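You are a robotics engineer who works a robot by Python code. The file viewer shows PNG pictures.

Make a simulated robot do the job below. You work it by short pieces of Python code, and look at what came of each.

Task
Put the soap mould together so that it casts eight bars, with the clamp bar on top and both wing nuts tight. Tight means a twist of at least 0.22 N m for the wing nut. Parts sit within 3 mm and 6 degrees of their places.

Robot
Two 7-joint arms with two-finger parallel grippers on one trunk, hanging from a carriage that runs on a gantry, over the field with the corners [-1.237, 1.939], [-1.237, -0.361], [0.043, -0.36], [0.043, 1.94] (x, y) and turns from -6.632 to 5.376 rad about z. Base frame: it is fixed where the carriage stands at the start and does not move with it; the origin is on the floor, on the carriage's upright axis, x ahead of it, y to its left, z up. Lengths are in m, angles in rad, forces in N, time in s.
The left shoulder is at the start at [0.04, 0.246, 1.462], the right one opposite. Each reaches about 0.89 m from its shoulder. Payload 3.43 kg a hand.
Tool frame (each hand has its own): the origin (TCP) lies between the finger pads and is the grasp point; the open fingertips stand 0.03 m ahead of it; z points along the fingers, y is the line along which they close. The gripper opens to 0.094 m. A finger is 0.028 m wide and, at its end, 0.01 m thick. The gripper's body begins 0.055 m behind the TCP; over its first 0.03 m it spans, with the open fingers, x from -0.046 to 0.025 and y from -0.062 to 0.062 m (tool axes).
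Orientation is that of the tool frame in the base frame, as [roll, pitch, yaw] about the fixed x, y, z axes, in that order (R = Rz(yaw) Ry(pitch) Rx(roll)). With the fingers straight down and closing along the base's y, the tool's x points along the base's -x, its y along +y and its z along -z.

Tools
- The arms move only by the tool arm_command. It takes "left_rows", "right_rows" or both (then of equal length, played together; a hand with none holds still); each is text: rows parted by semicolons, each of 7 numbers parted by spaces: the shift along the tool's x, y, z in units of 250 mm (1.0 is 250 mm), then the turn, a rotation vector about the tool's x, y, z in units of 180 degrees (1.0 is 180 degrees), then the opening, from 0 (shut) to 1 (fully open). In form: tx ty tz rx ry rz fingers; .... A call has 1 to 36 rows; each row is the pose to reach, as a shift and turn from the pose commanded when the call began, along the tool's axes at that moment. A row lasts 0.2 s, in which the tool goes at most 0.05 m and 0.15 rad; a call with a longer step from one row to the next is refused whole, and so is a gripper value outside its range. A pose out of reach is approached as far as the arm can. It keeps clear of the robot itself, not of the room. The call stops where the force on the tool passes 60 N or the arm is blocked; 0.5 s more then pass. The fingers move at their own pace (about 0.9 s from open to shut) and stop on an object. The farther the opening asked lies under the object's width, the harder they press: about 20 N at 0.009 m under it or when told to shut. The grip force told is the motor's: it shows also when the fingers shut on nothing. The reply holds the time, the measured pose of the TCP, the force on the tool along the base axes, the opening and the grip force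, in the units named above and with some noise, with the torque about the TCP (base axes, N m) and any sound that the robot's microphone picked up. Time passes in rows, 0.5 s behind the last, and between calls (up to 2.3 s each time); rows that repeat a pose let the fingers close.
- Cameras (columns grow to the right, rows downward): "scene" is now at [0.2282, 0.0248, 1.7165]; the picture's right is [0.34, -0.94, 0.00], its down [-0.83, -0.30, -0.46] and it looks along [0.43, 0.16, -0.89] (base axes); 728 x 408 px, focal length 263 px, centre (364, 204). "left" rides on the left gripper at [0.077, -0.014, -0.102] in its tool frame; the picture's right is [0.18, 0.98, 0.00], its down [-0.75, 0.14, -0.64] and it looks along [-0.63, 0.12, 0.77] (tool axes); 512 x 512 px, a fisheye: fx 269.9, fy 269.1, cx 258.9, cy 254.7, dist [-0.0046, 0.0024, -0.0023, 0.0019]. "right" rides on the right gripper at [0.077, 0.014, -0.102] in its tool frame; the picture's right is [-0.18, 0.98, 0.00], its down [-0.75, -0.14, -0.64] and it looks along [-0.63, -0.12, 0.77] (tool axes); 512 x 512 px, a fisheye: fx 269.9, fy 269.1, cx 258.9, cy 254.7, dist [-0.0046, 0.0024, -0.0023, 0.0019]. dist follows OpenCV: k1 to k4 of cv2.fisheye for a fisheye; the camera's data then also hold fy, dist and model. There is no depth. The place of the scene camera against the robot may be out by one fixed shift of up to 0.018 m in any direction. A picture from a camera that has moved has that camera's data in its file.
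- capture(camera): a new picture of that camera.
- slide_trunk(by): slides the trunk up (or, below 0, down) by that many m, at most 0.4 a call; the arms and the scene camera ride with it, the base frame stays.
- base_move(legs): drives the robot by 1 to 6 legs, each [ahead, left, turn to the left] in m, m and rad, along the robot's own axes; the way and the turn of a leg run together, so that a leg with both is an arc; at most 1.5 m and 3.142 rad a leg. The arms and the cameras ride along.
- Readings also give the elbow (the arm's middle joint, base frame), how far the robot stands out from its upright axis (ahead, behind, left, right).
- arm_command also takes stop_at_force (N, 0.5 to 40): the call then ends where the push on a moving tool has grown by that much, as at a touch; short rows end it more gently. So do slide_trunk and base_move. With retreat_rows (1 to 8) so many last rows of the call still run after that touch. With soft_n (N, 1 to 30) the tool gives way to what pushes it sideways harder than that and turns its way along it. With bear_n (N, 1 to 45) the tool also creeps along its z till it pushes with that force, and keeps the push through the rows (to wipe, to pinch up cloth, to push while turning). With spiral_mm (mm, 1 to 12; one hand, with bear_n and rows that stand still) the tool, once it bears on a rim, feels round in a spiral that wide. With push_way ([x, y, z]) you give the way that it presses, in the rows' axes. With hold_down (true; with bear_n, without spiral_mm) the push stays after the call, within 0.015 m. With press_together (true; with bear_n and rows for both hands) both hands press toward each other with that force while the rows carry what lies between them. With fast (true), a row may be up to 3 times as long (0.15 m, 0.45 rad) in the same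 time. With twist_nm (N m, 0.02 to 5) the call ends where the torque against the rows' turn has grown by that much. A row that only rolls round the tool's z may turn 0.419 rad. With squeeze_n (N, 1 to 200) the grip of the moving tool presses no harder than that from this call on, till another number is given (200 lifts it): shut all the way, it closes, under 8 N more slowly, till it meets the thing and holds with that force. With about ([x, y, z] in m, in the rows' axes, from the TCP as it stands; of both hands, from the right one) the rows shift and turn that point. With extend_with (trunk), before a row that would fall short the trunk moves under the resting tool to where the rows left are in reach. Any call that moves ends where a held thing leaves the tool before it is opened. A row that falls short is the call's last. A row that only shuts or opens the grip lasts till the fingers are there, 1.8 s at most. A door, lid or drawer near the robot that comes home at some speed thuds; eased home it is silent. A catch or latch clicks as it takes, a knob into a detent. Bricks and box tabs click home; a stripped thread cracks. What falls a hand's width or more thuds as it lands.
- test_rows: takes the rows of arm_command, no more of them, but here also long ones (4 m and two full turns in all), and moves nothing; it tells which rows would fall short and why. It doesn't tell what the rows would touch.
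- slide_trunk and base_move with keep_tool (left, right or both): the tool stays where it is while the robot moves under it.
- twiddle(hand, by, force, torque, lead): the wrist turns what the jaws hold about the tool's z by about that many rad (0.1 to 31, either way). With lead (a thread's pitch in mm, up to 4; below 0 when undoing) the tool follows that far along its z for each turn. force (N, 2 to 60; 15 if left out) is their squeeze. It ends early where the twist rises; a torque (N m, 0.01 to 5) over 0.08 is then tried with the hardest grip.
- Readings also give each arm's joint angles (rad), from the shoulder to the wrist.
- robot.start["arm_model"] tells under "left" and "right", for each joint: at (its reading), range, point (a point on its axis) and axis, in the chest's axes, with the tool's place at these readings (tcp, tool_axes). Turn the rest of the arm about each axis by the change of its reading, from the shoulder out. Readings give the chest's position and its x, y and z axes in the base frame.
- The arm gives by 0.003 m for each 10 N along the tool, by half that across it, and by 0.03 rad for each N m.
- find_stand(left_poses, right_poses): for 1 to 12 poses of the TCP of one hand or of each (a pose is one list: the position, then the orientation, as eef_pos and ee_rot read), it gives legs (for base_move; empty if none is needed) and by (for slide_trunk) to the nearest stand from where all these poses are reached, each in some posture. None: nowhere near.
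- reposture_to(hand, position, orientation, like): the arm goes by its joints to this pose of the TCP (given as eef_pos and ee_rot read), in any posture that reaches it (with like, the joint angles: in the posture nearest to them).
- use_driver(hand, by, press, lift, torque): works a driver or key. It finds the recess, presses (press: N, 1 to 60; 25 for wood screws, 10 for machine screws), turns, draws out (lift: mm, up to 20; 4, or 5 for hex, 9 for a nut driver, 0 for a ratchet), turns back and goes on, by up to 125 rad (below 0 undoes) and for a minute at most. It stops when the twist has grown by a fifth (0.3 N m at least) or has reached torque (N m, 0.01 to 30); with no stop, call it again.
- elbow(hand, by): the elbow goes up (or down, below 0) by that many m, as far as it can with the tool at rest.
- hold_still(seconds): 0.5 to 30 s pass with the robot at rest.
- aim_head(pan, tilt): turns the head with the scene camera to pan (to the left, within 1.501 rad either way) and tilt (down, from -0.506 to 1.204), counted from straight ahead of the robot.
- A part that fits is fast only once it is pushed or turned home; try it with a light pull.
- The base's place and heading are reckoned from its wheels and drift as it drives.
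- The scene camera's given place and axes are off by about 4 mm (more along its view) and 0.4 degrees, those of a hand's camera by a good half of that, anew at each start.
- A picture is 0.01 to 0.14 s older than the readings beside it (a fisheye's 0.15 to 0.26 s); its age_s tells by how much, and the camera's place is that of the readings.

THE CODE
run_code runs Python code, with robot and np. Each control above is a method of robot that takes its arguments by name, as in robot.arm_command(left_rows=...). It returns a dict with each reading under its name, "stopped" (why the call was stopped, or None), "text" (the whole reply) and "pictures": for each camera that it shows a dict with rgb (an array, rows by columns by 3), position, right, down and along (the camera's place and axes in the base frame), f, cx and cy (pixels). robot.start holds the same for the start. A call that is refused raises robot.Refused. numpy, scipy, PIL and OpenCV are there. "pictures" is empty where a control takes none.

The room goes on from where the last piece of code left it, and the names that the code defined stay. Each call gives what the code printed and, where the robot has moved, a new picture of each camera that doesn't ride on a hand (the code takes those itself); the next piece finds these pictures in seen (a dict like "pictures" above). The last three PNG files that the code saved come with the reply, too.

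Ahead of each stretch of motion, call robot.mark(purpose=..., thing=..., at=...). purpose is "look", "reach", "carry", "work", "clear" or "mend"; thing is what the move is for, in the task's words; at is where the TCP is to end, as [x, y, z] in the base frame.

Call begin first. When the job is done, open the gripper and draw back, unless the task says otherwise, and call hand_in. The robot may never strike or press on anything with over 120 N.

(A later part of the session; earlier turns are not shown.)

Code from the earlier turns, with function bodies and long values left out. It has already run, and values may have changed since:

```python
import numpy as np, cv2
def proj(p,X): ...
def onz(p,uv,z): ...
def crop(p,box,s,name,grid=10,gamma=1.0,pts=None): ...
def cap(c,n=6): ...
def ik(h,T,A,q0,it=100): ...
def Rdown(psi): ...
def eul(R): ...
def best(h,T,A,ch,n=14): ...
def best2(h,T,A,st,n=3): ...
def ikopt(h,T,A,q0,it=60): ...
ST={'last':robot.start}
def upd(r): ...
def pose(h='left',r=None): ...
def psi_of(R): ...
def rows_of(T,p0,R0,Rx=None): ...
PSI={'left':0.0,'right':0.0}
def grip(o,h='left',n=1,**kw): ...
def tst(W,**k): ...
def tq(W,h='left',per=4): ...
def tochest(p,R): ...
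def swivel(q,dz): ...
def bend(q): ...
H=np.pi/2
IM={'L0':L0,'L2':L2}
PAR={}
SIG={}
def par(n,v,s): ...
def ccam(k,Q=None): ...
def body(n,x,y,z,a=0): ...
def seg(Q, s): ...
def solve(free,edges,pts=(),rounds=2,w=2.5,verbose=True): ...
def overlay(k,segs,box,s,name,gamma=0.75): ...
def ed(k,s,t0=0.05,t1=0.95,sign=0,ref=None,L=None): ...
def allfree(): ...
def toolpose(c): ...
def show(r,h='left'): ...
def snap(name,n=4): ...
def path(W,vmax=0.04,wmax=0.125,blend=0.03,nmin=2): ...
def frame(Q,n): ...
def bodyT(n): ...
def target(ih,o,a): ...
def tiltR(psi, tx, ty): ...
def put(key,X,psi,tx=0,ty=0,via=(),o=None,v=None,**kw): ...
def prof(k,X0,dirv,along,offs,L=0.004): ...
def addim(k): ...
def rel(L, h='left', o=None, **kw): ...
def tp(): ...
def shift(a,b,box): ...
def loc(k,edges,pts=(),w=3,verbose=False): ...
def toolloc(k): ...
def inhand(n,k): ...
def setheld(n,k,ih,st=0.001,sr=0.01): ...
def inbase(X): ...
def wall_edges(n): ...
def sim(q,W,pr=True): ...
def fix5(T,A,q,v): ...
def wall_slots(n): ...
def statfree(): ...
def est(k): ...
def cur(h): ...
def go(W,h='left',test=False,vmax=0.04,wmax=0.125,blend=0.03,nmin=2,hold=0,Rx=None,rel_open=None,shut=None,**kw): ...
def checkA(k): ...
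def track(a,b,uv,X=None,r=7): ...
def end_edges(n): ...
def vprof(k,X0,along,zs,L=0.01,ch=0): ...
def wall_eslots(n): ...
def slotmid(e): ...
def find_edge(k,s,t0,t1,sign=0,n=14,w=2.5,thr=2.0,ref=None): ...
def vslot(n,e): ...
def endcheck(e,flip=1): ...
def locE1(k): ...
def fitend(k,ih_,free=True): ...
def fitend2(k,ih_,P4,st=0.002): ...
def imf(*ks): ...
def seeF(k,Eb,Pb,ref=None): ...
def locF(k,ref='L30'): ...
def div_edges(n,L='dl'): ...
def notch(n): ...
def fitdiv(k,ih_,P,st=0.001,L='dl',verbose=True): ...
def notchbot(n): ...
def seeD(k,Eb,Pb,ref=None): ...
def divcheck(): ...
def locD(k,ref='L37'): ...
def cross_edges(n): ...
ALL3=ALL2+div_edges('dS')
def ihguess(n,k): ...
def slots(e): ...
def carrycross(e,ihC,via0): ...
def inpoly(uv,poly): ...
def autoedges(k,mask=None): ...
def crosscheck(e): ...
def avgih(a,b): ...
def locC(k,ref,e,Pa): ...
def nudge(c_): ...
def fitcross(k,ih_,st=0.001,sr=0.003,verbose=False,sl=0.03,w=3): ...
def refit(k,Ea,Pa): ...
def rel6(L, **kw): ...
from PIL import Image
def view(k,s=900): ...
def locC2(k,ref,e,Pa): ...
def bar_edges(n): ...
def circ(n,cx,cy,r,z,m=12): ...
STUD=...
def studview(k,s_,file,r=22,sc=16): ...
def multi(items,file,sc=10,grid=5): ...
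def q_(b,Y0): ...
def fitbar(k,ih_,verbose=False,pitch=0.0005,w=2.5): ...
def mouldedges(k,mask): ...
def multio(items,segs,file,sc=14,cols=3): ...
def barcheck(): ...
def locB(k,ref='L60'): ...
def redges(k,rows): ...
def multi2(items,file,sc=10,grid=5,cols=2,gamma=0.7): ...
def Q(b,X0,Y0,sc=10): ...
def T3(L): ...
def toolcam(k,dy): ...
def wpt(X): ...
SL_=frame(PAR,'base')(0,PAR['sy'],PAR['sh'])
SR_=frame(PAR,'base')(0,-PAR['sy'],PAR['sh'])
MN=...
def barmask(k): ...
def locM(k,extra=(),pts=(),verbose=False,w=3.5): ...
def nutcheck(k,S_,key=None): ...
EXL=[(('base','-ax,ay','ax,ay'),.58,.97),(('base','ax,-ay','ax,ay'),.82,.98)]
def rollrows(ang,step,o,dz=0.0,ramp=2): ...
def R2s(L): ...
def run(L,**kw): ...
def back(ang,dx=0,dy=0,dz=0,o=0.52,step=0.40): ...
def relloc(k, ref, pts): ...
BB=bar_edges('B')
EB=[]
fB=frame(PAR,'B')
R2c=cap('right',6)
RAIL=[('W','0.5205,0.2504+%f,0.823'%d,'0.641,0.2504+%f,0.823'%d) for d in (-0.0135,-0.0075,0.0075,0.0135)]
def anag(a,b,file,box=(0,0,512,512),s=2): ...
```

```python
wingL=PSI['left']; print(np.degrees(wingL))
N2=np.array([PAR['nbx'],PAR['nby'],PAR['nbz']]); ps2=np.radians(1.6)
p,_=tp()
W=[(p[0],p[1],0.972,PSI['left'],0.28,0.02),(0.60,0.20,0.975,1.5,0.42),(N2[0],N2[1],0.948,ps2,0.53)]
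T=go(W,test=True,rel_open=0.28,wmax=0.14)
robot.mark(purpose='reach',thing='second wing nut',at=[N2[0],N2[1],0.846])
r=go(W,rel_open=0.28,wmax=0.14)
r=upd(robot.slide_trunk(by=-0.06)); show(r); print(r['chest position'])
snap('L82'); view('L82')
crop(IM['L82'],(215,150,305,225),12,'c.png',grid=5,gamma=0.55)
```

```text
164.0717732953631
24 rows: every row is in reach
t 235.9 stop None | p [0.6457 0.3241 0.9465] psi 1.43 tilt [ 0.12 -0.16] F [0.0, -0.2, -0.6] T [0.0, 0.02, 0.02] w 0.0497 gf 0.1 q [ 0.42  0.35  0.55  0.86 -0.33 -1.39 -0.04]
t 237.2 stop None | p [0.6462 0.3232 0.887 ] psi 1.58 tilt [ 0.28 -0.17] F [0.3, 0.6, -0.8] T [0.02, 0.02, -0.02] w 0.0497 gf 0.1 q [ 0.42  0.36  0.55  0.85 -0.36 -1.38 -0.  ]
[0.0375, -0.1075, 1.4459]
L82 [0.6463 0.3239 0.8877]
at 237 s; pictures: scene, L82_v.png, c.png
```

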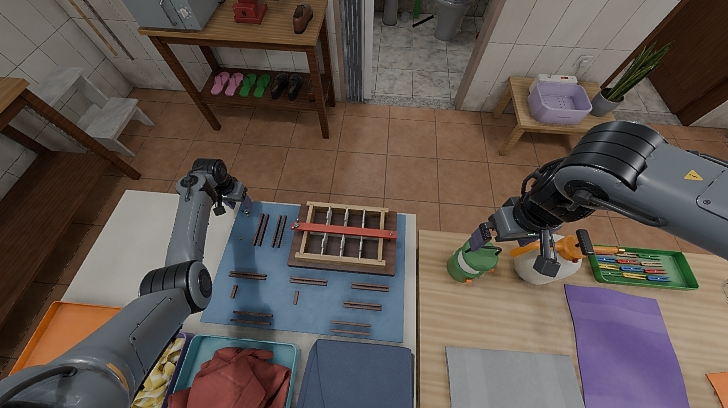

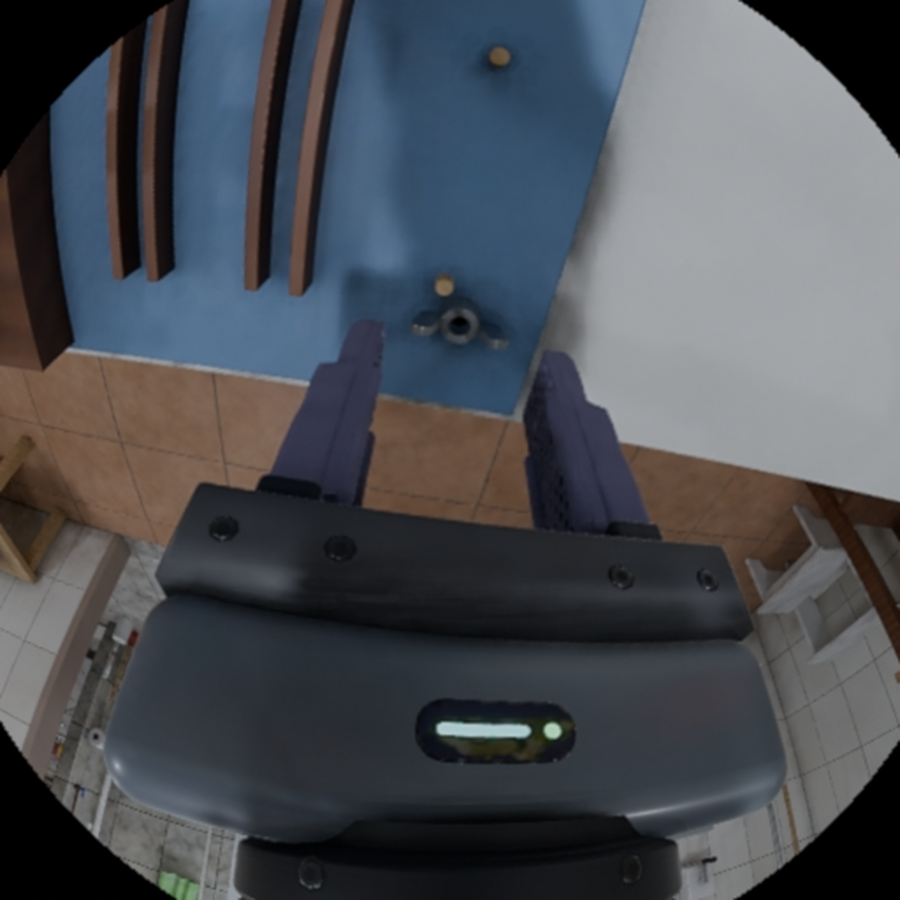

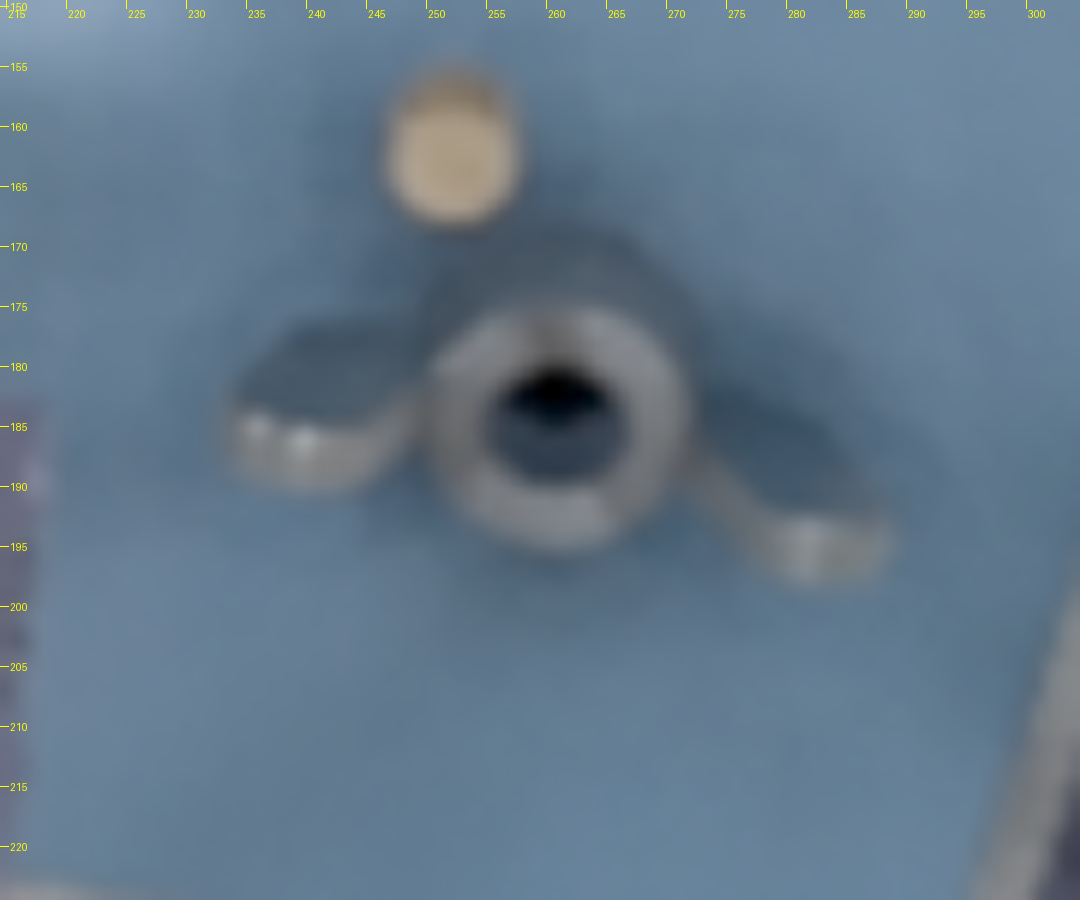

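```python
A82=Q((215,150),0,0,12)
multi2([('L82',(260,10,310,55)),('L82',(5,180,55,225))],'o1.png',sc=12,cols=2)
```

```text
at 237 s; pictures: o1.png
```

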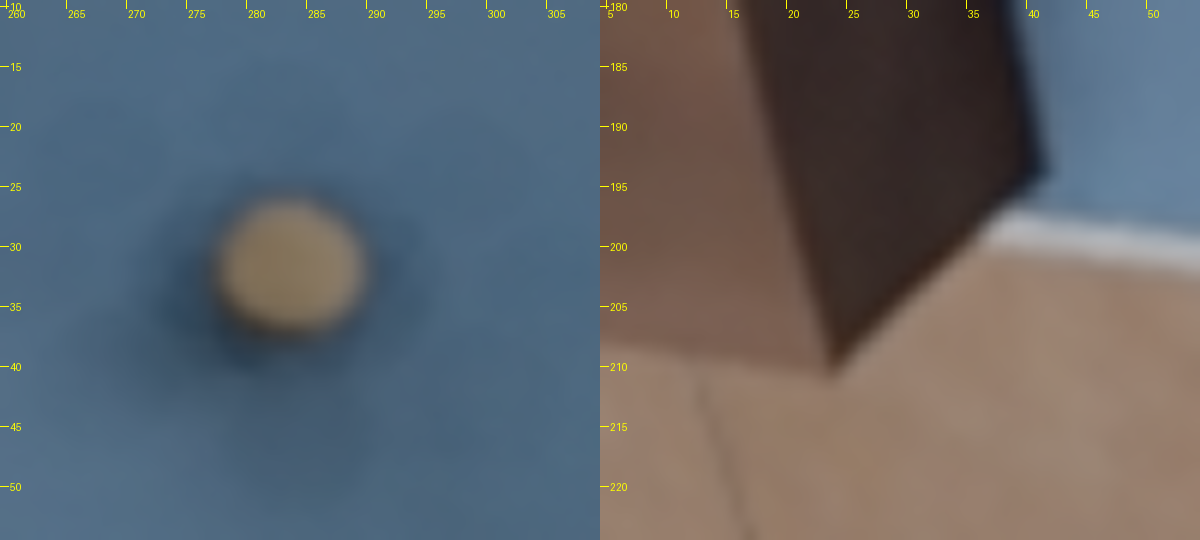

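```python
k='L82'
P82=[(k,'W','pax,pay,paz',Q((260,10),0,0,12)(290,266)),(k,'W','nbx,nby,nbz',A82(556,426)),(k,'W','pbx,pby,pbz',A82(454,166)),(k,'base','ax,ay',Q((5,180),600,0,12)(836,381)),(k,'base','ax,ay,-bb',Q((5,180),600,0,12)(1053,173))]
for i in range(3): SIG[k+'_t%d'%i]=(0,0.002)
E82=[]; ed(k,('base','-ax,ay','ax,ay'),.62,.97,0,None,E82)
loc(k,E82,P82,verbose=True); print(toolloc(k))
c=ccam(k); Xn=onz(c,A82(556,426),N2[2]); wa,wb=onz(c,A82(305,462),0.8285),onz(c,A82(810,550),0.8285); print(Xn,wa,wb,np.degrees(np.arctan2(*(wb-wa)[1::-1])))
ps2=np.arctan2(*(wb-wa)[1::-1])-H
est(k)
r=go([(Xn[0],Xn[1],0.868,ps2,0.53,0.012),(Xn[0],Xn[1],0.8462,ps2,0.53,0.012)],blend=0.01,hold=1)
snap('L83'); crop(IM['L83'],(205,170,325,260),10,'c.png',grid=5,gamma=0.55)
```

```text
L82 ('base', '-ax,ay', 'ax,ay') 14 med 0.01 sd 0.08
('L82', 'W', 'pax,pay,paz') [-0.09  0.02]
('L82', 'W', 'nbx,nby,nbz') [-0.01 -0.12]
('L82', 'W', 'pbx,pby,pbz') [ 0.12 -0.05]
('L82', 'base', 'ax,ay') [ 0.   -0.12]
('L82', 'base', 'ax,ay,-bb') [0.24 0.21]

(array([0.6449, 0.3239, 0.8866]), array([[-0.9996, -0.0275,  0.0044],
       [-0.0275,  0.9996, -0.0028],
       [-0.0043, -0.0029, -1.    ]]))
[0.6445 0.3242 0.8191] [0.6451 0.3103 0.8285] [0.6445 0.3387 0.8285] 91.14791216448731
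t 238.6 stop None | p [0.6437 0.3239 0.8479] psi 1.12 tilt [-0.28 -0.27] F [-0.7, -0.3, -0.2] T [-0.03, -0.01, -0.02] w 0.0497 gf 0.1 q [ 0.49  0.41  0.47  0.61 -0.3  -1.22 -0.05]
at 239 s; pictures: scene, c.png
```

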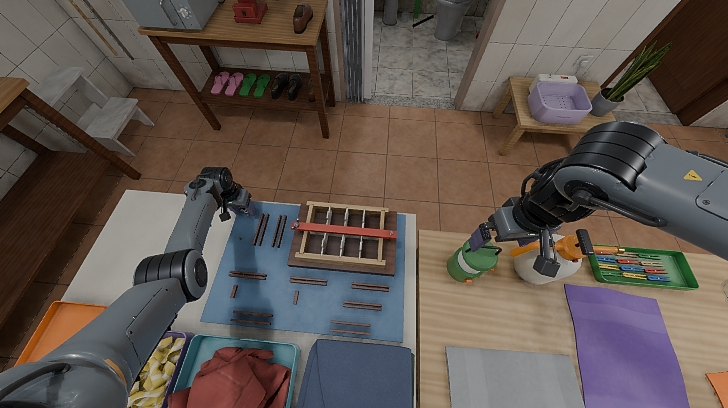

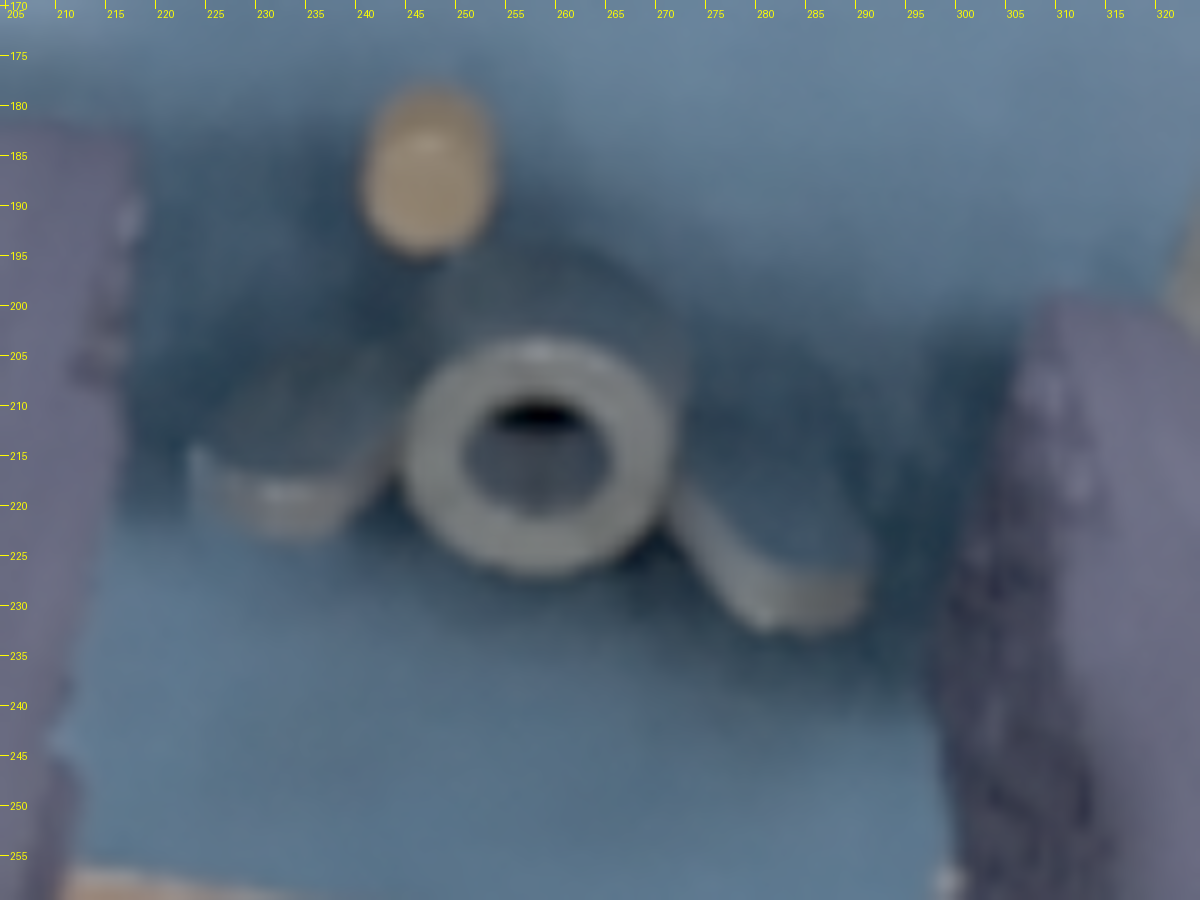

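```python
A83=Q((205,170),0,0,10); k='L83'
P83=[(k,'W','nbx,nby,nbz',A83(539,457)),(k,'W','pbx,pby,pbz',A83(428,196))]
for ref_uv,z,nm in ((Q((260,10),0,0,12)(290,266),PAR['paz'],'pax,pay,paz'),):
    P83.append((k,'W',nm,track('L82',k,ref_uv,np.array([PAR['pax'],PAR['pay'],PAR['paz']]),r=9)))
print(proj(ccam(k),frame(PAR,'base')(PAR['ax'],PAR['ay'],-PAR['bb'])))
P83.append((k,'base','ax,ay,-bb',track('L82',k,Q((5,180),600,0,12)(1053,173),frame(PAR,'base')(PAR['ax'],PAR['ay'],-PAR['bb']),r=5)))
for i in range(3): SIG[k+'_t%d'%i]=(0,0.002)
loc(k,[],P83,verbose=True); p_,R_=toolloc(k); print(p_,np.degrees(R_[:2,2]))
top83=R_.T@(N2-p_); print('hub top in tool',top83*1e3,'wing z',R_.T@(N2+[0,0,0.005]-p_)*1e3)
```

```text
[ 18.9142 220.6199]
('L83', 'W', 'nbx,nby,nbz') [-0.29 -0.18]
('L83', 'W', 'pbx,pby,pbz') [0.28 0.2 ]
('L83', 'W', 'pax,pay,paz') [-0.06 -0.2 ]
('L83', 'base', 'ax,ay,-bb') [0.3  0.25]

[0.6444 0.3252 0.8477] [-0.2288 -0.2531]
hub top in tool [-0.1297 -0.9005 28.6155] wing z [-0.1093 -0.9222 23.6156]
at 239 s; pictures: none, as the robot has not moved
```

```python
r=rel([(0,-0.6,-0.4,0,0.50),(0,-0.8,-0.5,0,0.47),(0,-0.8,-0.5,0,0.0)])
snap('L84'); multi2([('L83',(205,170,325,260)),('L84',(205,170,325,260))],'c.png',sc=7,cols=2,gamma=0.55)
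```

```text
t 240.0 stop None | p [0.6448 0.3239 0.8457] psi 1.11 tilt [-0.31 -0.19] F [-0.3, -0.3, 0.3] T [0.02, 0.02, 0.01] w 0.0369 gf 20.0 q [ 0.49  0.41  0.47  0.61 -0.3  -1.22 -0.05]
at 240 s; pictures: scene, c.png
```

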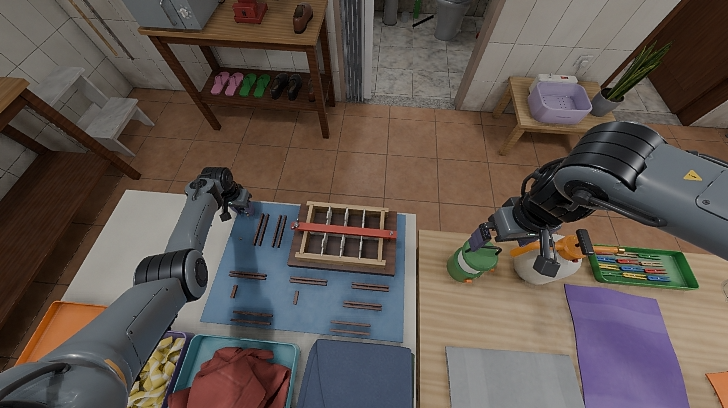

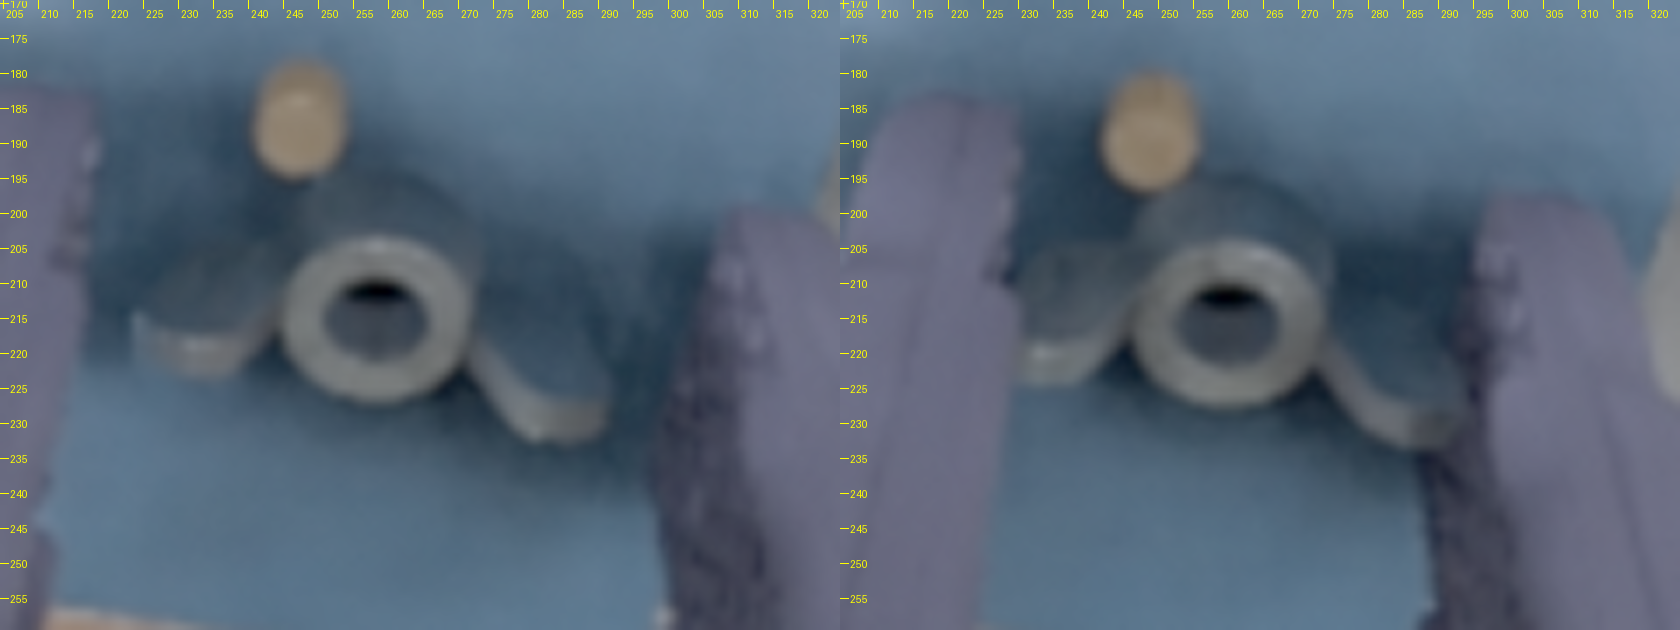

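```python
k='L84'
P84=[(k,'W','pbx,pby,pbz',Q((205,170),840,0,7)(1151,149)),(k,'W','pax,pay,paz',track('L83',k,P83[2][3],np.array([PAR['pax'],PAR['pay'],PAR['paz']]),r=9)),(k,'base','ax,ay,-bb',track('L83',k,P83[3][3],frame(PAR,'base')(PAR['ax'],PAR['ay'],-PAR['bb']),r=5))]
loc(k,[],P84); p_,R_=toolloc(k); print(p_)
Xt=onz(ccam(k),Q((205,170),840,0,7)(1228,325),N2[2]); top84=R_.T@(Xt-p_); print('hub top in tool',top84*1e3,Xt-N2)
robot.mark(purpose='carry',thing='second wing nut',at=[SR_[0],SR_[1],0.946])
r=upd(robot.slide_trunk(by=0.06)); show(r); print(r['chest position'])
snap('L85'); multi2([('L84',(205,170,325,260)),('L85',(205,170,325,260))],'c.png',sc=7,cols=2,gamma=0.55)
keyN2=top84+[0,0,0.010]; ps0=np.radians(135)
AN=dict(key=keyN2,X=SR_+[0,0,0.005],psi=ps0,via=[(0.635,0.245,0.972,0.35,0),(0.61,0.08,0.978,1.05,0),(0.574,-0.196,0.972,ps0-0.05,0)],v=0.008,blend=0.02,hold=2,wmax=0.14)
T=put(**AN,test=True)
print(tq([(0.635,0.245,0.972,0.35),(0.61,0.08,0.978,1.05),(0.573,-0.202,0.96,ps0),(0.573,-0.202,0.94,ps0),(0.573,-0.202,0.938,ps0-2*np.pi)])[0])
```

```text
[0.6442 0.3242 0.8465]
hub top in tool [ 0.2041  0.0946 27.4002] [-0.0005  0.      0.    ]
t 241.3 stop None | p [0.6438 0.3238 0.9052] psi 1.15 tilt [-0.27 -0.2 ] F [-1.2, -0.5, -0.7] T [-0.04, -0.02, 0.01] w 0.0369 gf 19.2 q [ 0.48  0.4   0.47  0.62 -0.3  -1.22 -0.05]
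[0.0362, -0.1085, 1.5039]
22 rows: every row is in reach
left hand would fall short: row 22, 23 (row 22: the arm would meet the robot's body; short by 0.0 m and 0.436 rad; another posture of the arm reaches the last pose; with extend_with the robot looks for a place from which the rows are in reach)
at 241 s; pictures: scene, c.png
```

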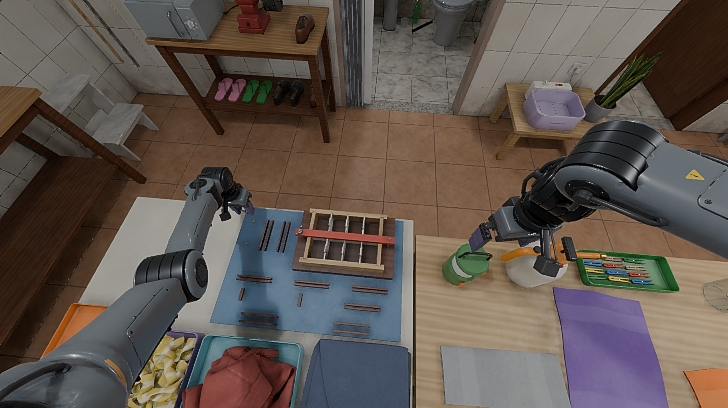

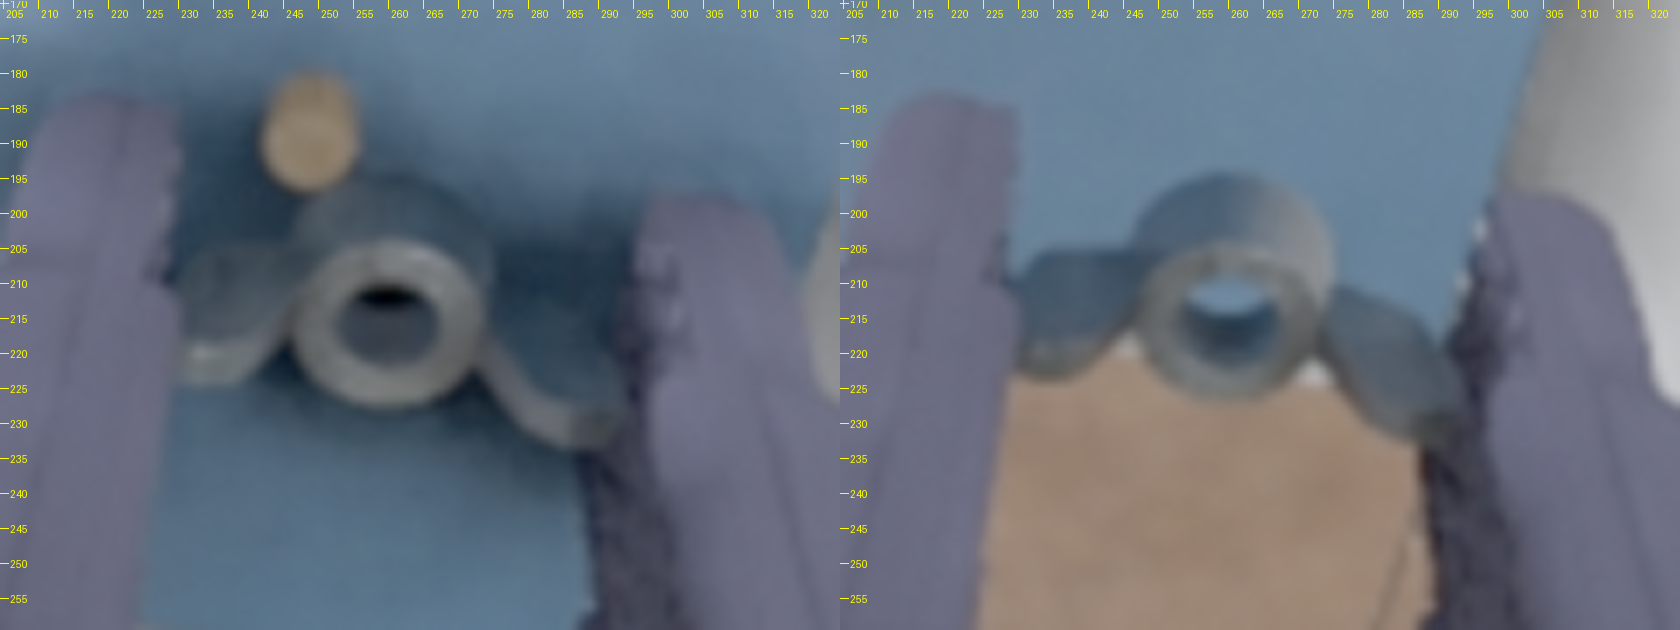

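```python
for a in (150,165,180,195,210):
    a_=np.radians(a)
    t_=tq([(0.635,0.245,0.972,0.35),(0.61,0.08,0.978,1.25),(0.573,-0.202,0.96,a_),(0.573,-0.202,0.94,a_),(0.573,-0.202,0.938,a_-2*np.pi)])
    print(a,len(t_[1]),t_[0][:200])
```

```text
150 25 left hand would fall short: row 24, 25 (row 24: the arm would meet the robot's body; short by 0.0 m and 0.332 rad; another posture of the arm reaches the last pose; with extend_with the robot looks fo
165 26 left hand would fall short: row 9, 10, 11, 26 (row 9: the arm would meet the robot's body; short by 0.009 m and 0.052 rad; another posture of the arm reaches the last pose; with extend_with the robot 
180 26 left hand would fall short: row 9, 10, 11, 12, 26 (row 9: the arm would meet the robot's body; short by 0.027 m and 0.175 rad; another posture of the arm reaches the last pose; with extend_with the ro
195 27 left hand would fall short: row 12, 13 (row 12: the arm would meet the robot's body; short by 0.0 m and 0.332 rad; another posture of the arm reaches the last pose; with extend_with the robot looks fo
210 28 left hand would fall short: row 14 (row 14: the arm would meet the robot's body; short by 0.0 m and 0.175 rad; another posture of the arm reaches the last pose; with extend_with the robot looks for a
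at 241 s; pictures: scene
```

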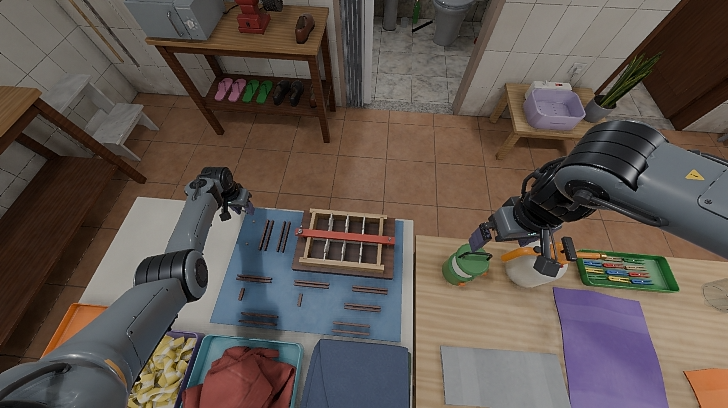

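```python
ps0=np.radians(135)
r=put(**AN)
snap('L86'); view('L86')
EXR=[(('base','-ax,-ay','ax,-ay'),.6,.97),(('base','ax,-ay','ax,ay'),.02,.15)]
overlay('L86',ALL3+STUD,(100,0,460,320),3,'o.png')
```

```text
t 246.4 stop None | p [ 0.5726 -0.2023  0.9595] psi 134.90 tilt [-0.01  0.24] F [-0.8, -1.0, -0.9] T [0.0, 0.03, -0.01] w 0.0369 gf 19.6 q [ 0.46 -0.23 -0.35  0.94  0.39 -1.44  2.63]
   key at [ 0.5726 -0.2023  0.9221] err mm [-0.29 -0.49 -1.51] dpsi -0.10
L86 [ 0.5719 -0.2017  0.9602]
at 246 s; pictures: scene, L86_v.png, o.png
```

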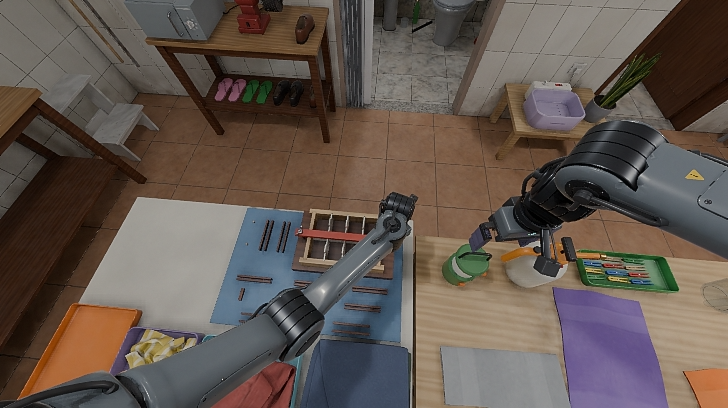

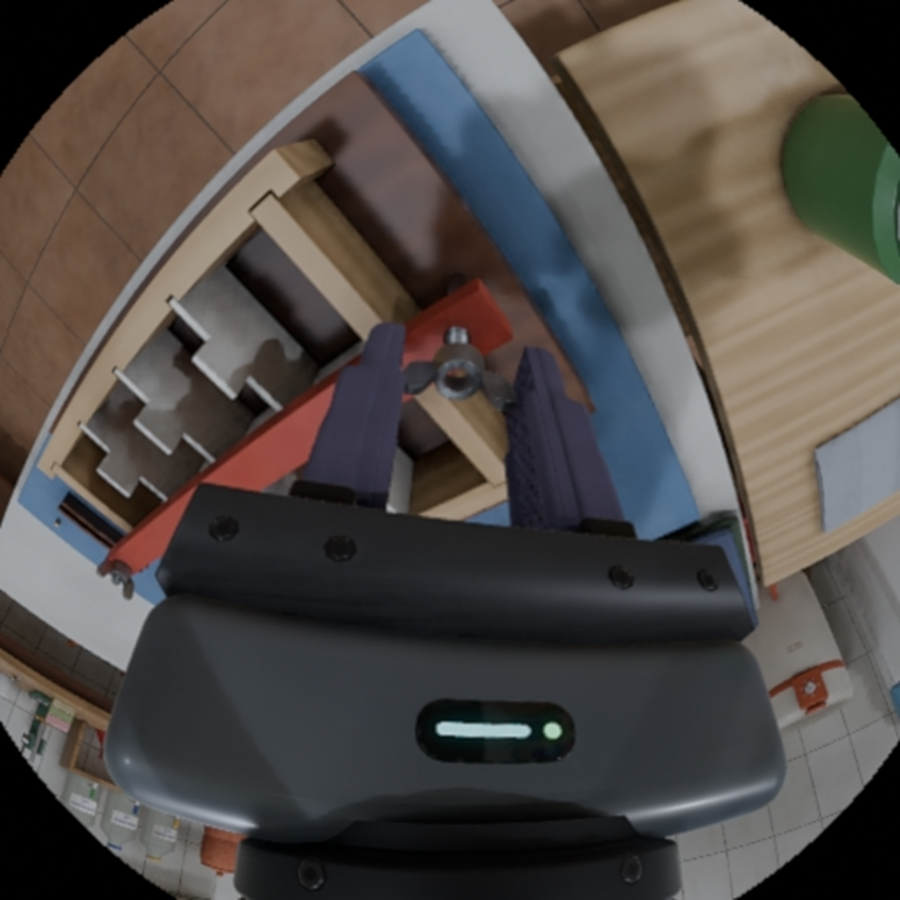

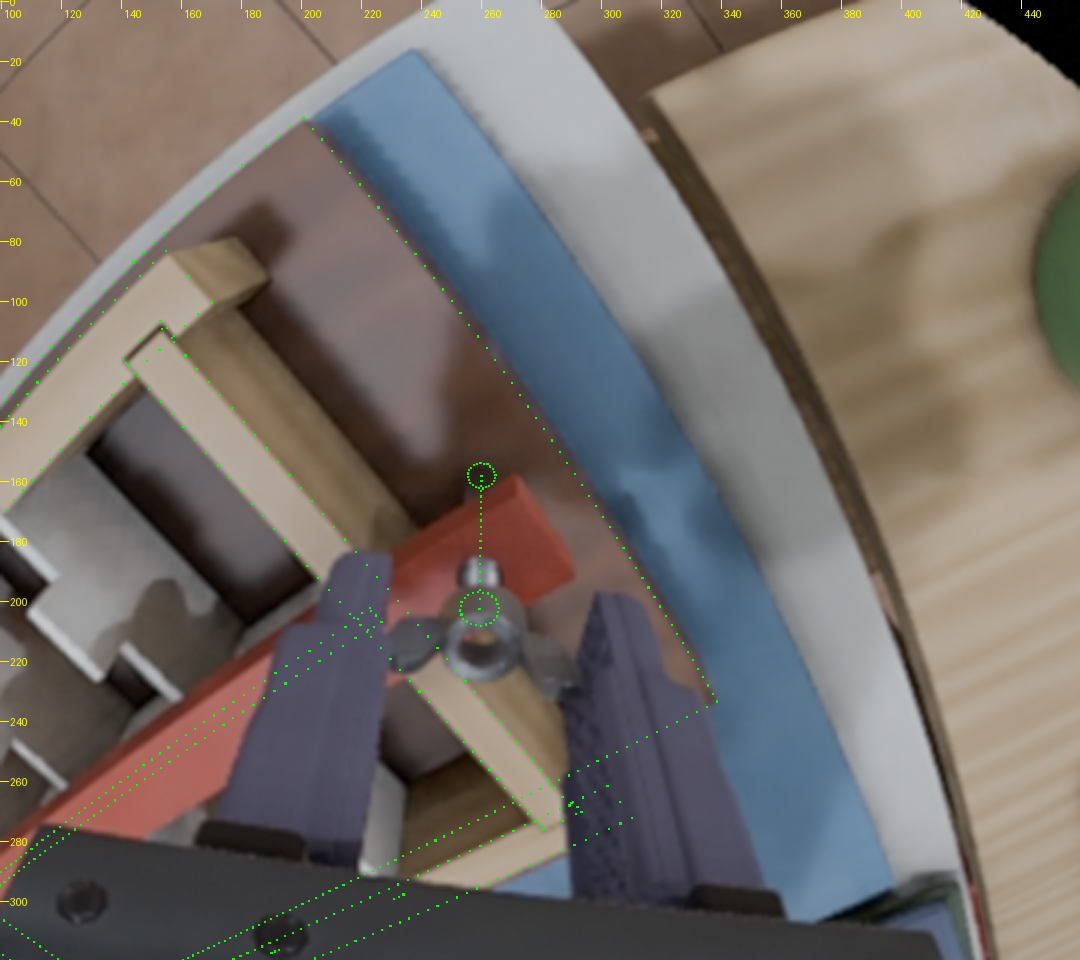

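```python
MN_c=MN
MN=[np.array([(205,176),(234,178),(234,200),(292,205),(296,192),(318,196),(338,228),(368,300),(420,305),(512,400),(512,512),(0,512),(0,330),(110,270),(160,268),(190,203)],float),np.array([(225,195),(295,195),(295,238),(225,230)],float)]
EXR=[(('base','-ax,-ay','ax,-ay'),.5,.97),(('base','ax,-ay','ax,ay'),.02,.15)]
locM('L86',EXR,verbose=True); nutcheck('L86',SR_,keyN2)
overlay('L86',STUD,(235,175,285,235),16,'o.png',gamma=0.5)
```

```text
L86 ('wF', 'wt,-wl', 'wt,wl') 14 med -0.00 sd 0.08
L86 ('wF', 'wt,-wl', 'wt,wl') 14 med -0.00 sd 0.12
L86 ('wF', 'wt,-wl', 'wt,wl') 14 med -0.00 sd 0.10
L86 ('wF', 'wt,-wl', 'wt,wl') 14 med -0.10 sd 0.08
L86 ('wF', '-wt,-wl', '-wt,wl') 14 med -0.15 sd 0.18
L86 ('wF', '-wt,wl', 'wt,wl') 14 med -0.00 sd 0.05
L86 ('wF', '-wt,-wl', 'wt,-wl') 14 med 0.05 sd 0.06
L86 ('eL', '-el,et', 'el,et') 14 med -0.20 sd 0.08
L86 ('eL', '-el,-et', 'el,-et') 14 med -0.10 sd 0.07
L86 ('eR', '-el,et', 'el,et') 14 med 0.05 sd 0.07
L86 ('eR', '-el,-et', 'el,-et') 14 med 0.10 sd 0.08
L86 ('base', '-ax,-ay', 'ax,-ay') 10 med 0.10 sd 0.19
L86 ('base', 'ax,-ay', 'ax,ay') 14 med -0.10 sd 0.05

nut-stud mm [-0.41  0.04  4.23] tilt [-0.03  0.16] psi 134.9 TCP [ 0.5725 -0.2017  0.9603]
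at 246 s; pictures: o.png
```

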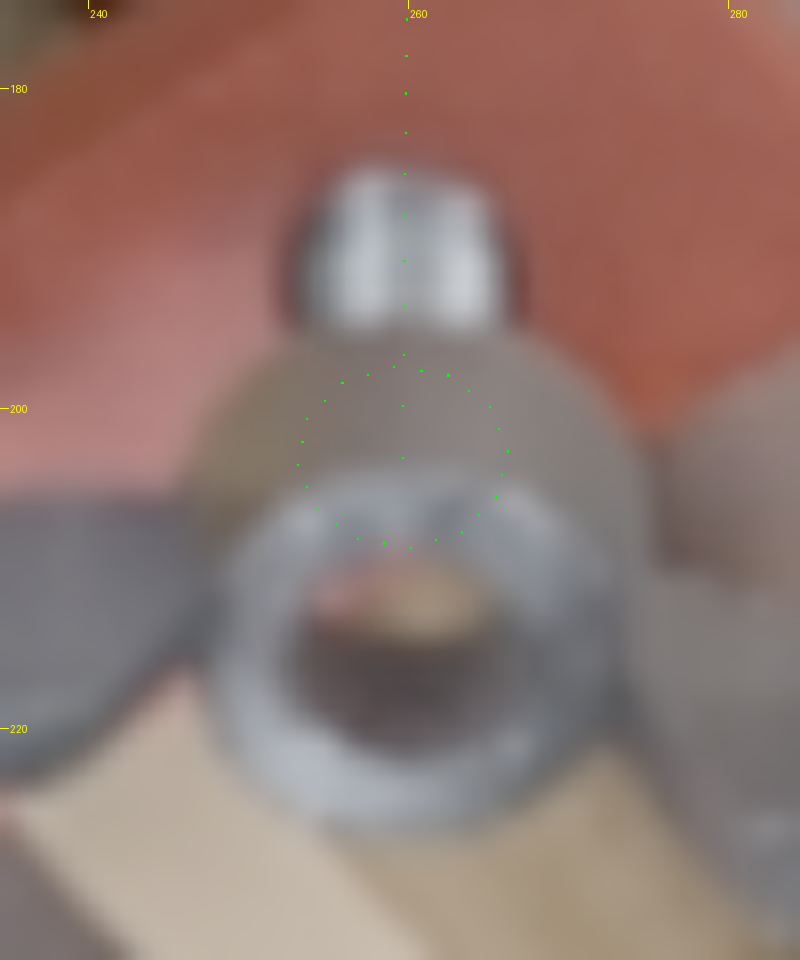

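```python
zs_=[1,2.4,3.6,4.6,5.7,7.2,9,10.8,12.2,13.2,14,14.8,15.6,16.4]
r=rel([(0.3*min(1,z/2.4),0,-z) for z in zs_],stop_at_force=3)
snap('L87'); locM('L87',EXR); nutcheck('L87',SR_,keyN2)
overlay('L87',STUD,(220,175,300,240),12,'o.png',gamma=0.5)
```

```text
t 249.7 stop stopped in row 14 (left hand): the force on the tool changed by as much as was asked; the commanded pose now lies on the row's line, as far along as the tool got | p [ 0.5736 -0.2018  0.9455] psi 134.87 tilt [0.03 0.24] F [-0.5, 0.3, 0.3] T [-0.03, 0.02, 0.05] w 0.0369 gf 19.6 q [ 0.48 -0.25 -0.32  0.88  0.38 -1.39  2.63]
    ["stopped in row 14 (left hand): the force on the tool changed by as much as was asked; the commanded pose now lies on the row's line, as far along as the tool got"]

nut-stud mm [ -0.01   0.2  -10.38] tilt [-0.01  0.14] psi 134.9 TCP [ 0.5728 -0.2015  0.9457]
at 250 s; pictures: scene, o.png
```

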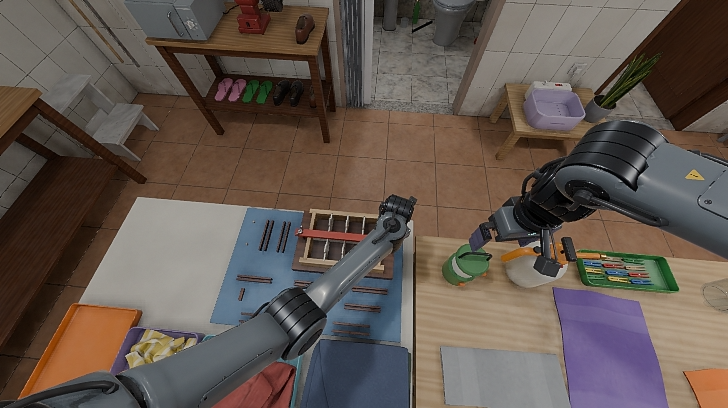

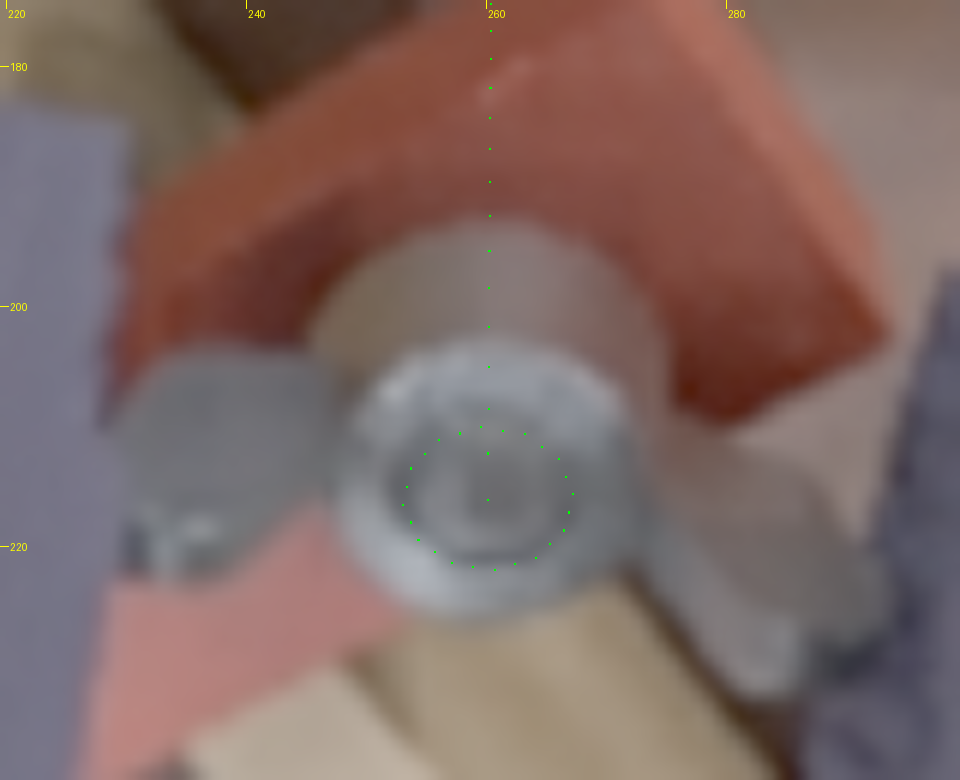

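```python
robot.mark(purpose='work',thing='second wing nut',at=[SR_[0],SR_[1],0.939])
Lt=rollrows(np.radians(270),0.30,0); print(robot.test_rows(left_rows=R2s(Lt))['text'])
r=run(Lt,bear_n=4,about=[0.0007,0.0,0.0],twist_nm=0.15)
snap('L88'); crop(IM['L88'],(220,175,300,240),12,'o.png',gamma=0.5,grid=20)
print(ST['last']["left joints allow a turn about the tool's z of"])
for a in (270,300,330,360,390,450):
    Lb=back(np.radians(a)); print(a,robot.test_rows(left_rows=R2s(Lb))['text'][:160])
```

```text
every row is in reach
t 253.7 stop None | p [ 0.5736 -0.202   0.9448] psi -135.28 tilt [-0.03  0.28] F [-2.0, 1.9, 4.0] T [-0.03, -0.04, 0.03] w 0.0369 gf 20.4 q [ 0.89 -0.06 -0.98  0.49 -1.09 -0.79 -0.4 ]
[3.665, -4.363]
270 every row is in reach
300 left hand would fall short: row 16, 17 (row 16: the arm would meet the robot's body; short by 0.0 m and 0.175 rad; another posture of the arm reaches the last p
330 left hand would fall short: row 15, 16, 17, 18 (row 15: the arm would meet the robot's body; short by 0.0 m and 0.209 rad; another posture of the arm reaches th
360 left hand would fall short: row 16, 17, 18, 19, 20 (row 16: the arm would meet the robot's body; short by 0.0 m and 0.367 rad; another posture of the arm reache
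390 left hand would fall short: row 15, 16, 17, 18, 19, 20, 21 (row 15: the arm would meet the robot's body; short by 0.0 m and 0.087 rad; another posture of the ar
Traceback (most recent call last):
  File "code183", line 7, in <module>
    Lb=back(np.radians(a)); print(a,robot.test_rows(left_rows=R2s(Lb))['text'][:160])
                                    ~~~~~~~~~~~~~~~^^^^^^^^^^^^^^^^^^^
Refused: -2.22561 is not a number from -2.22222 to 2.22222
at 254 s; pictures: scene, o.png
```

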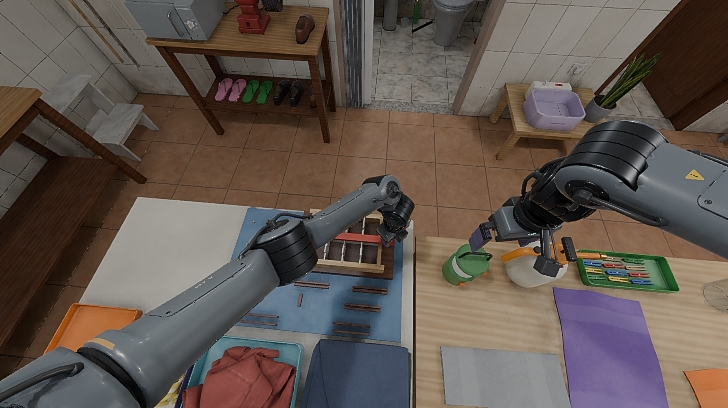

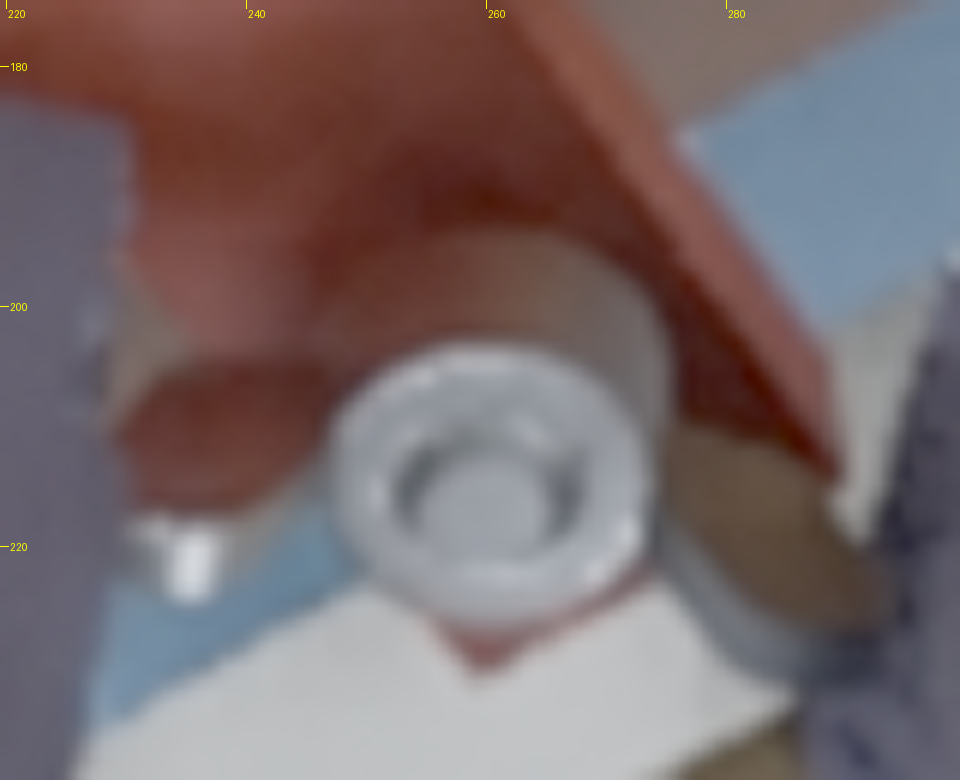

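```python
A270=np.radians(270); nL=89; n0=nL
r=run(back(A270,dx=0.0006,dz=0.0006,o=0.52))
snap('L%d'%nL); nL+=1
if not r['stopped'] and 0.0135<r['left_grip_width']<0.0165:
    r=run(rollrows(A270,0.34,0),bear_n=3,twist_nm=0.14)
    snap('L%d'%nL); nL+=1
multi2([('L%d'%j,(220,175,300,260)) for j in range(n0,nL)],'c.png',sc=8,cols=nL-n0,gamma=0.45,grid=20)
```

```text
t 259.1 stop None | p [ 0.5736 -0.2025  0.9419] psi 134.99 tilt [-0.17  0.12] F [0.9, 0.5, -0.5] T [0.01, -0.01, 0.02] w 0.0152 gf 20.2 q [ 0.48 -0.24 -0.32  0.86  0.32 -1.39  2.68]
t 262.7 stop None | p [ 0.5732 -0.2022  0.9414] psi -135.33 tilt [0.13 0.47] F [-1.0, 2.0, 4.1] T [0.0, -0.02, 0.0] w 0.0152 gf 19.9 q [ 0.9  -0.07 -1.02  0.47 -1.08 -0.75 -0.39]
at 263 s; pictures: scene, c.png
```

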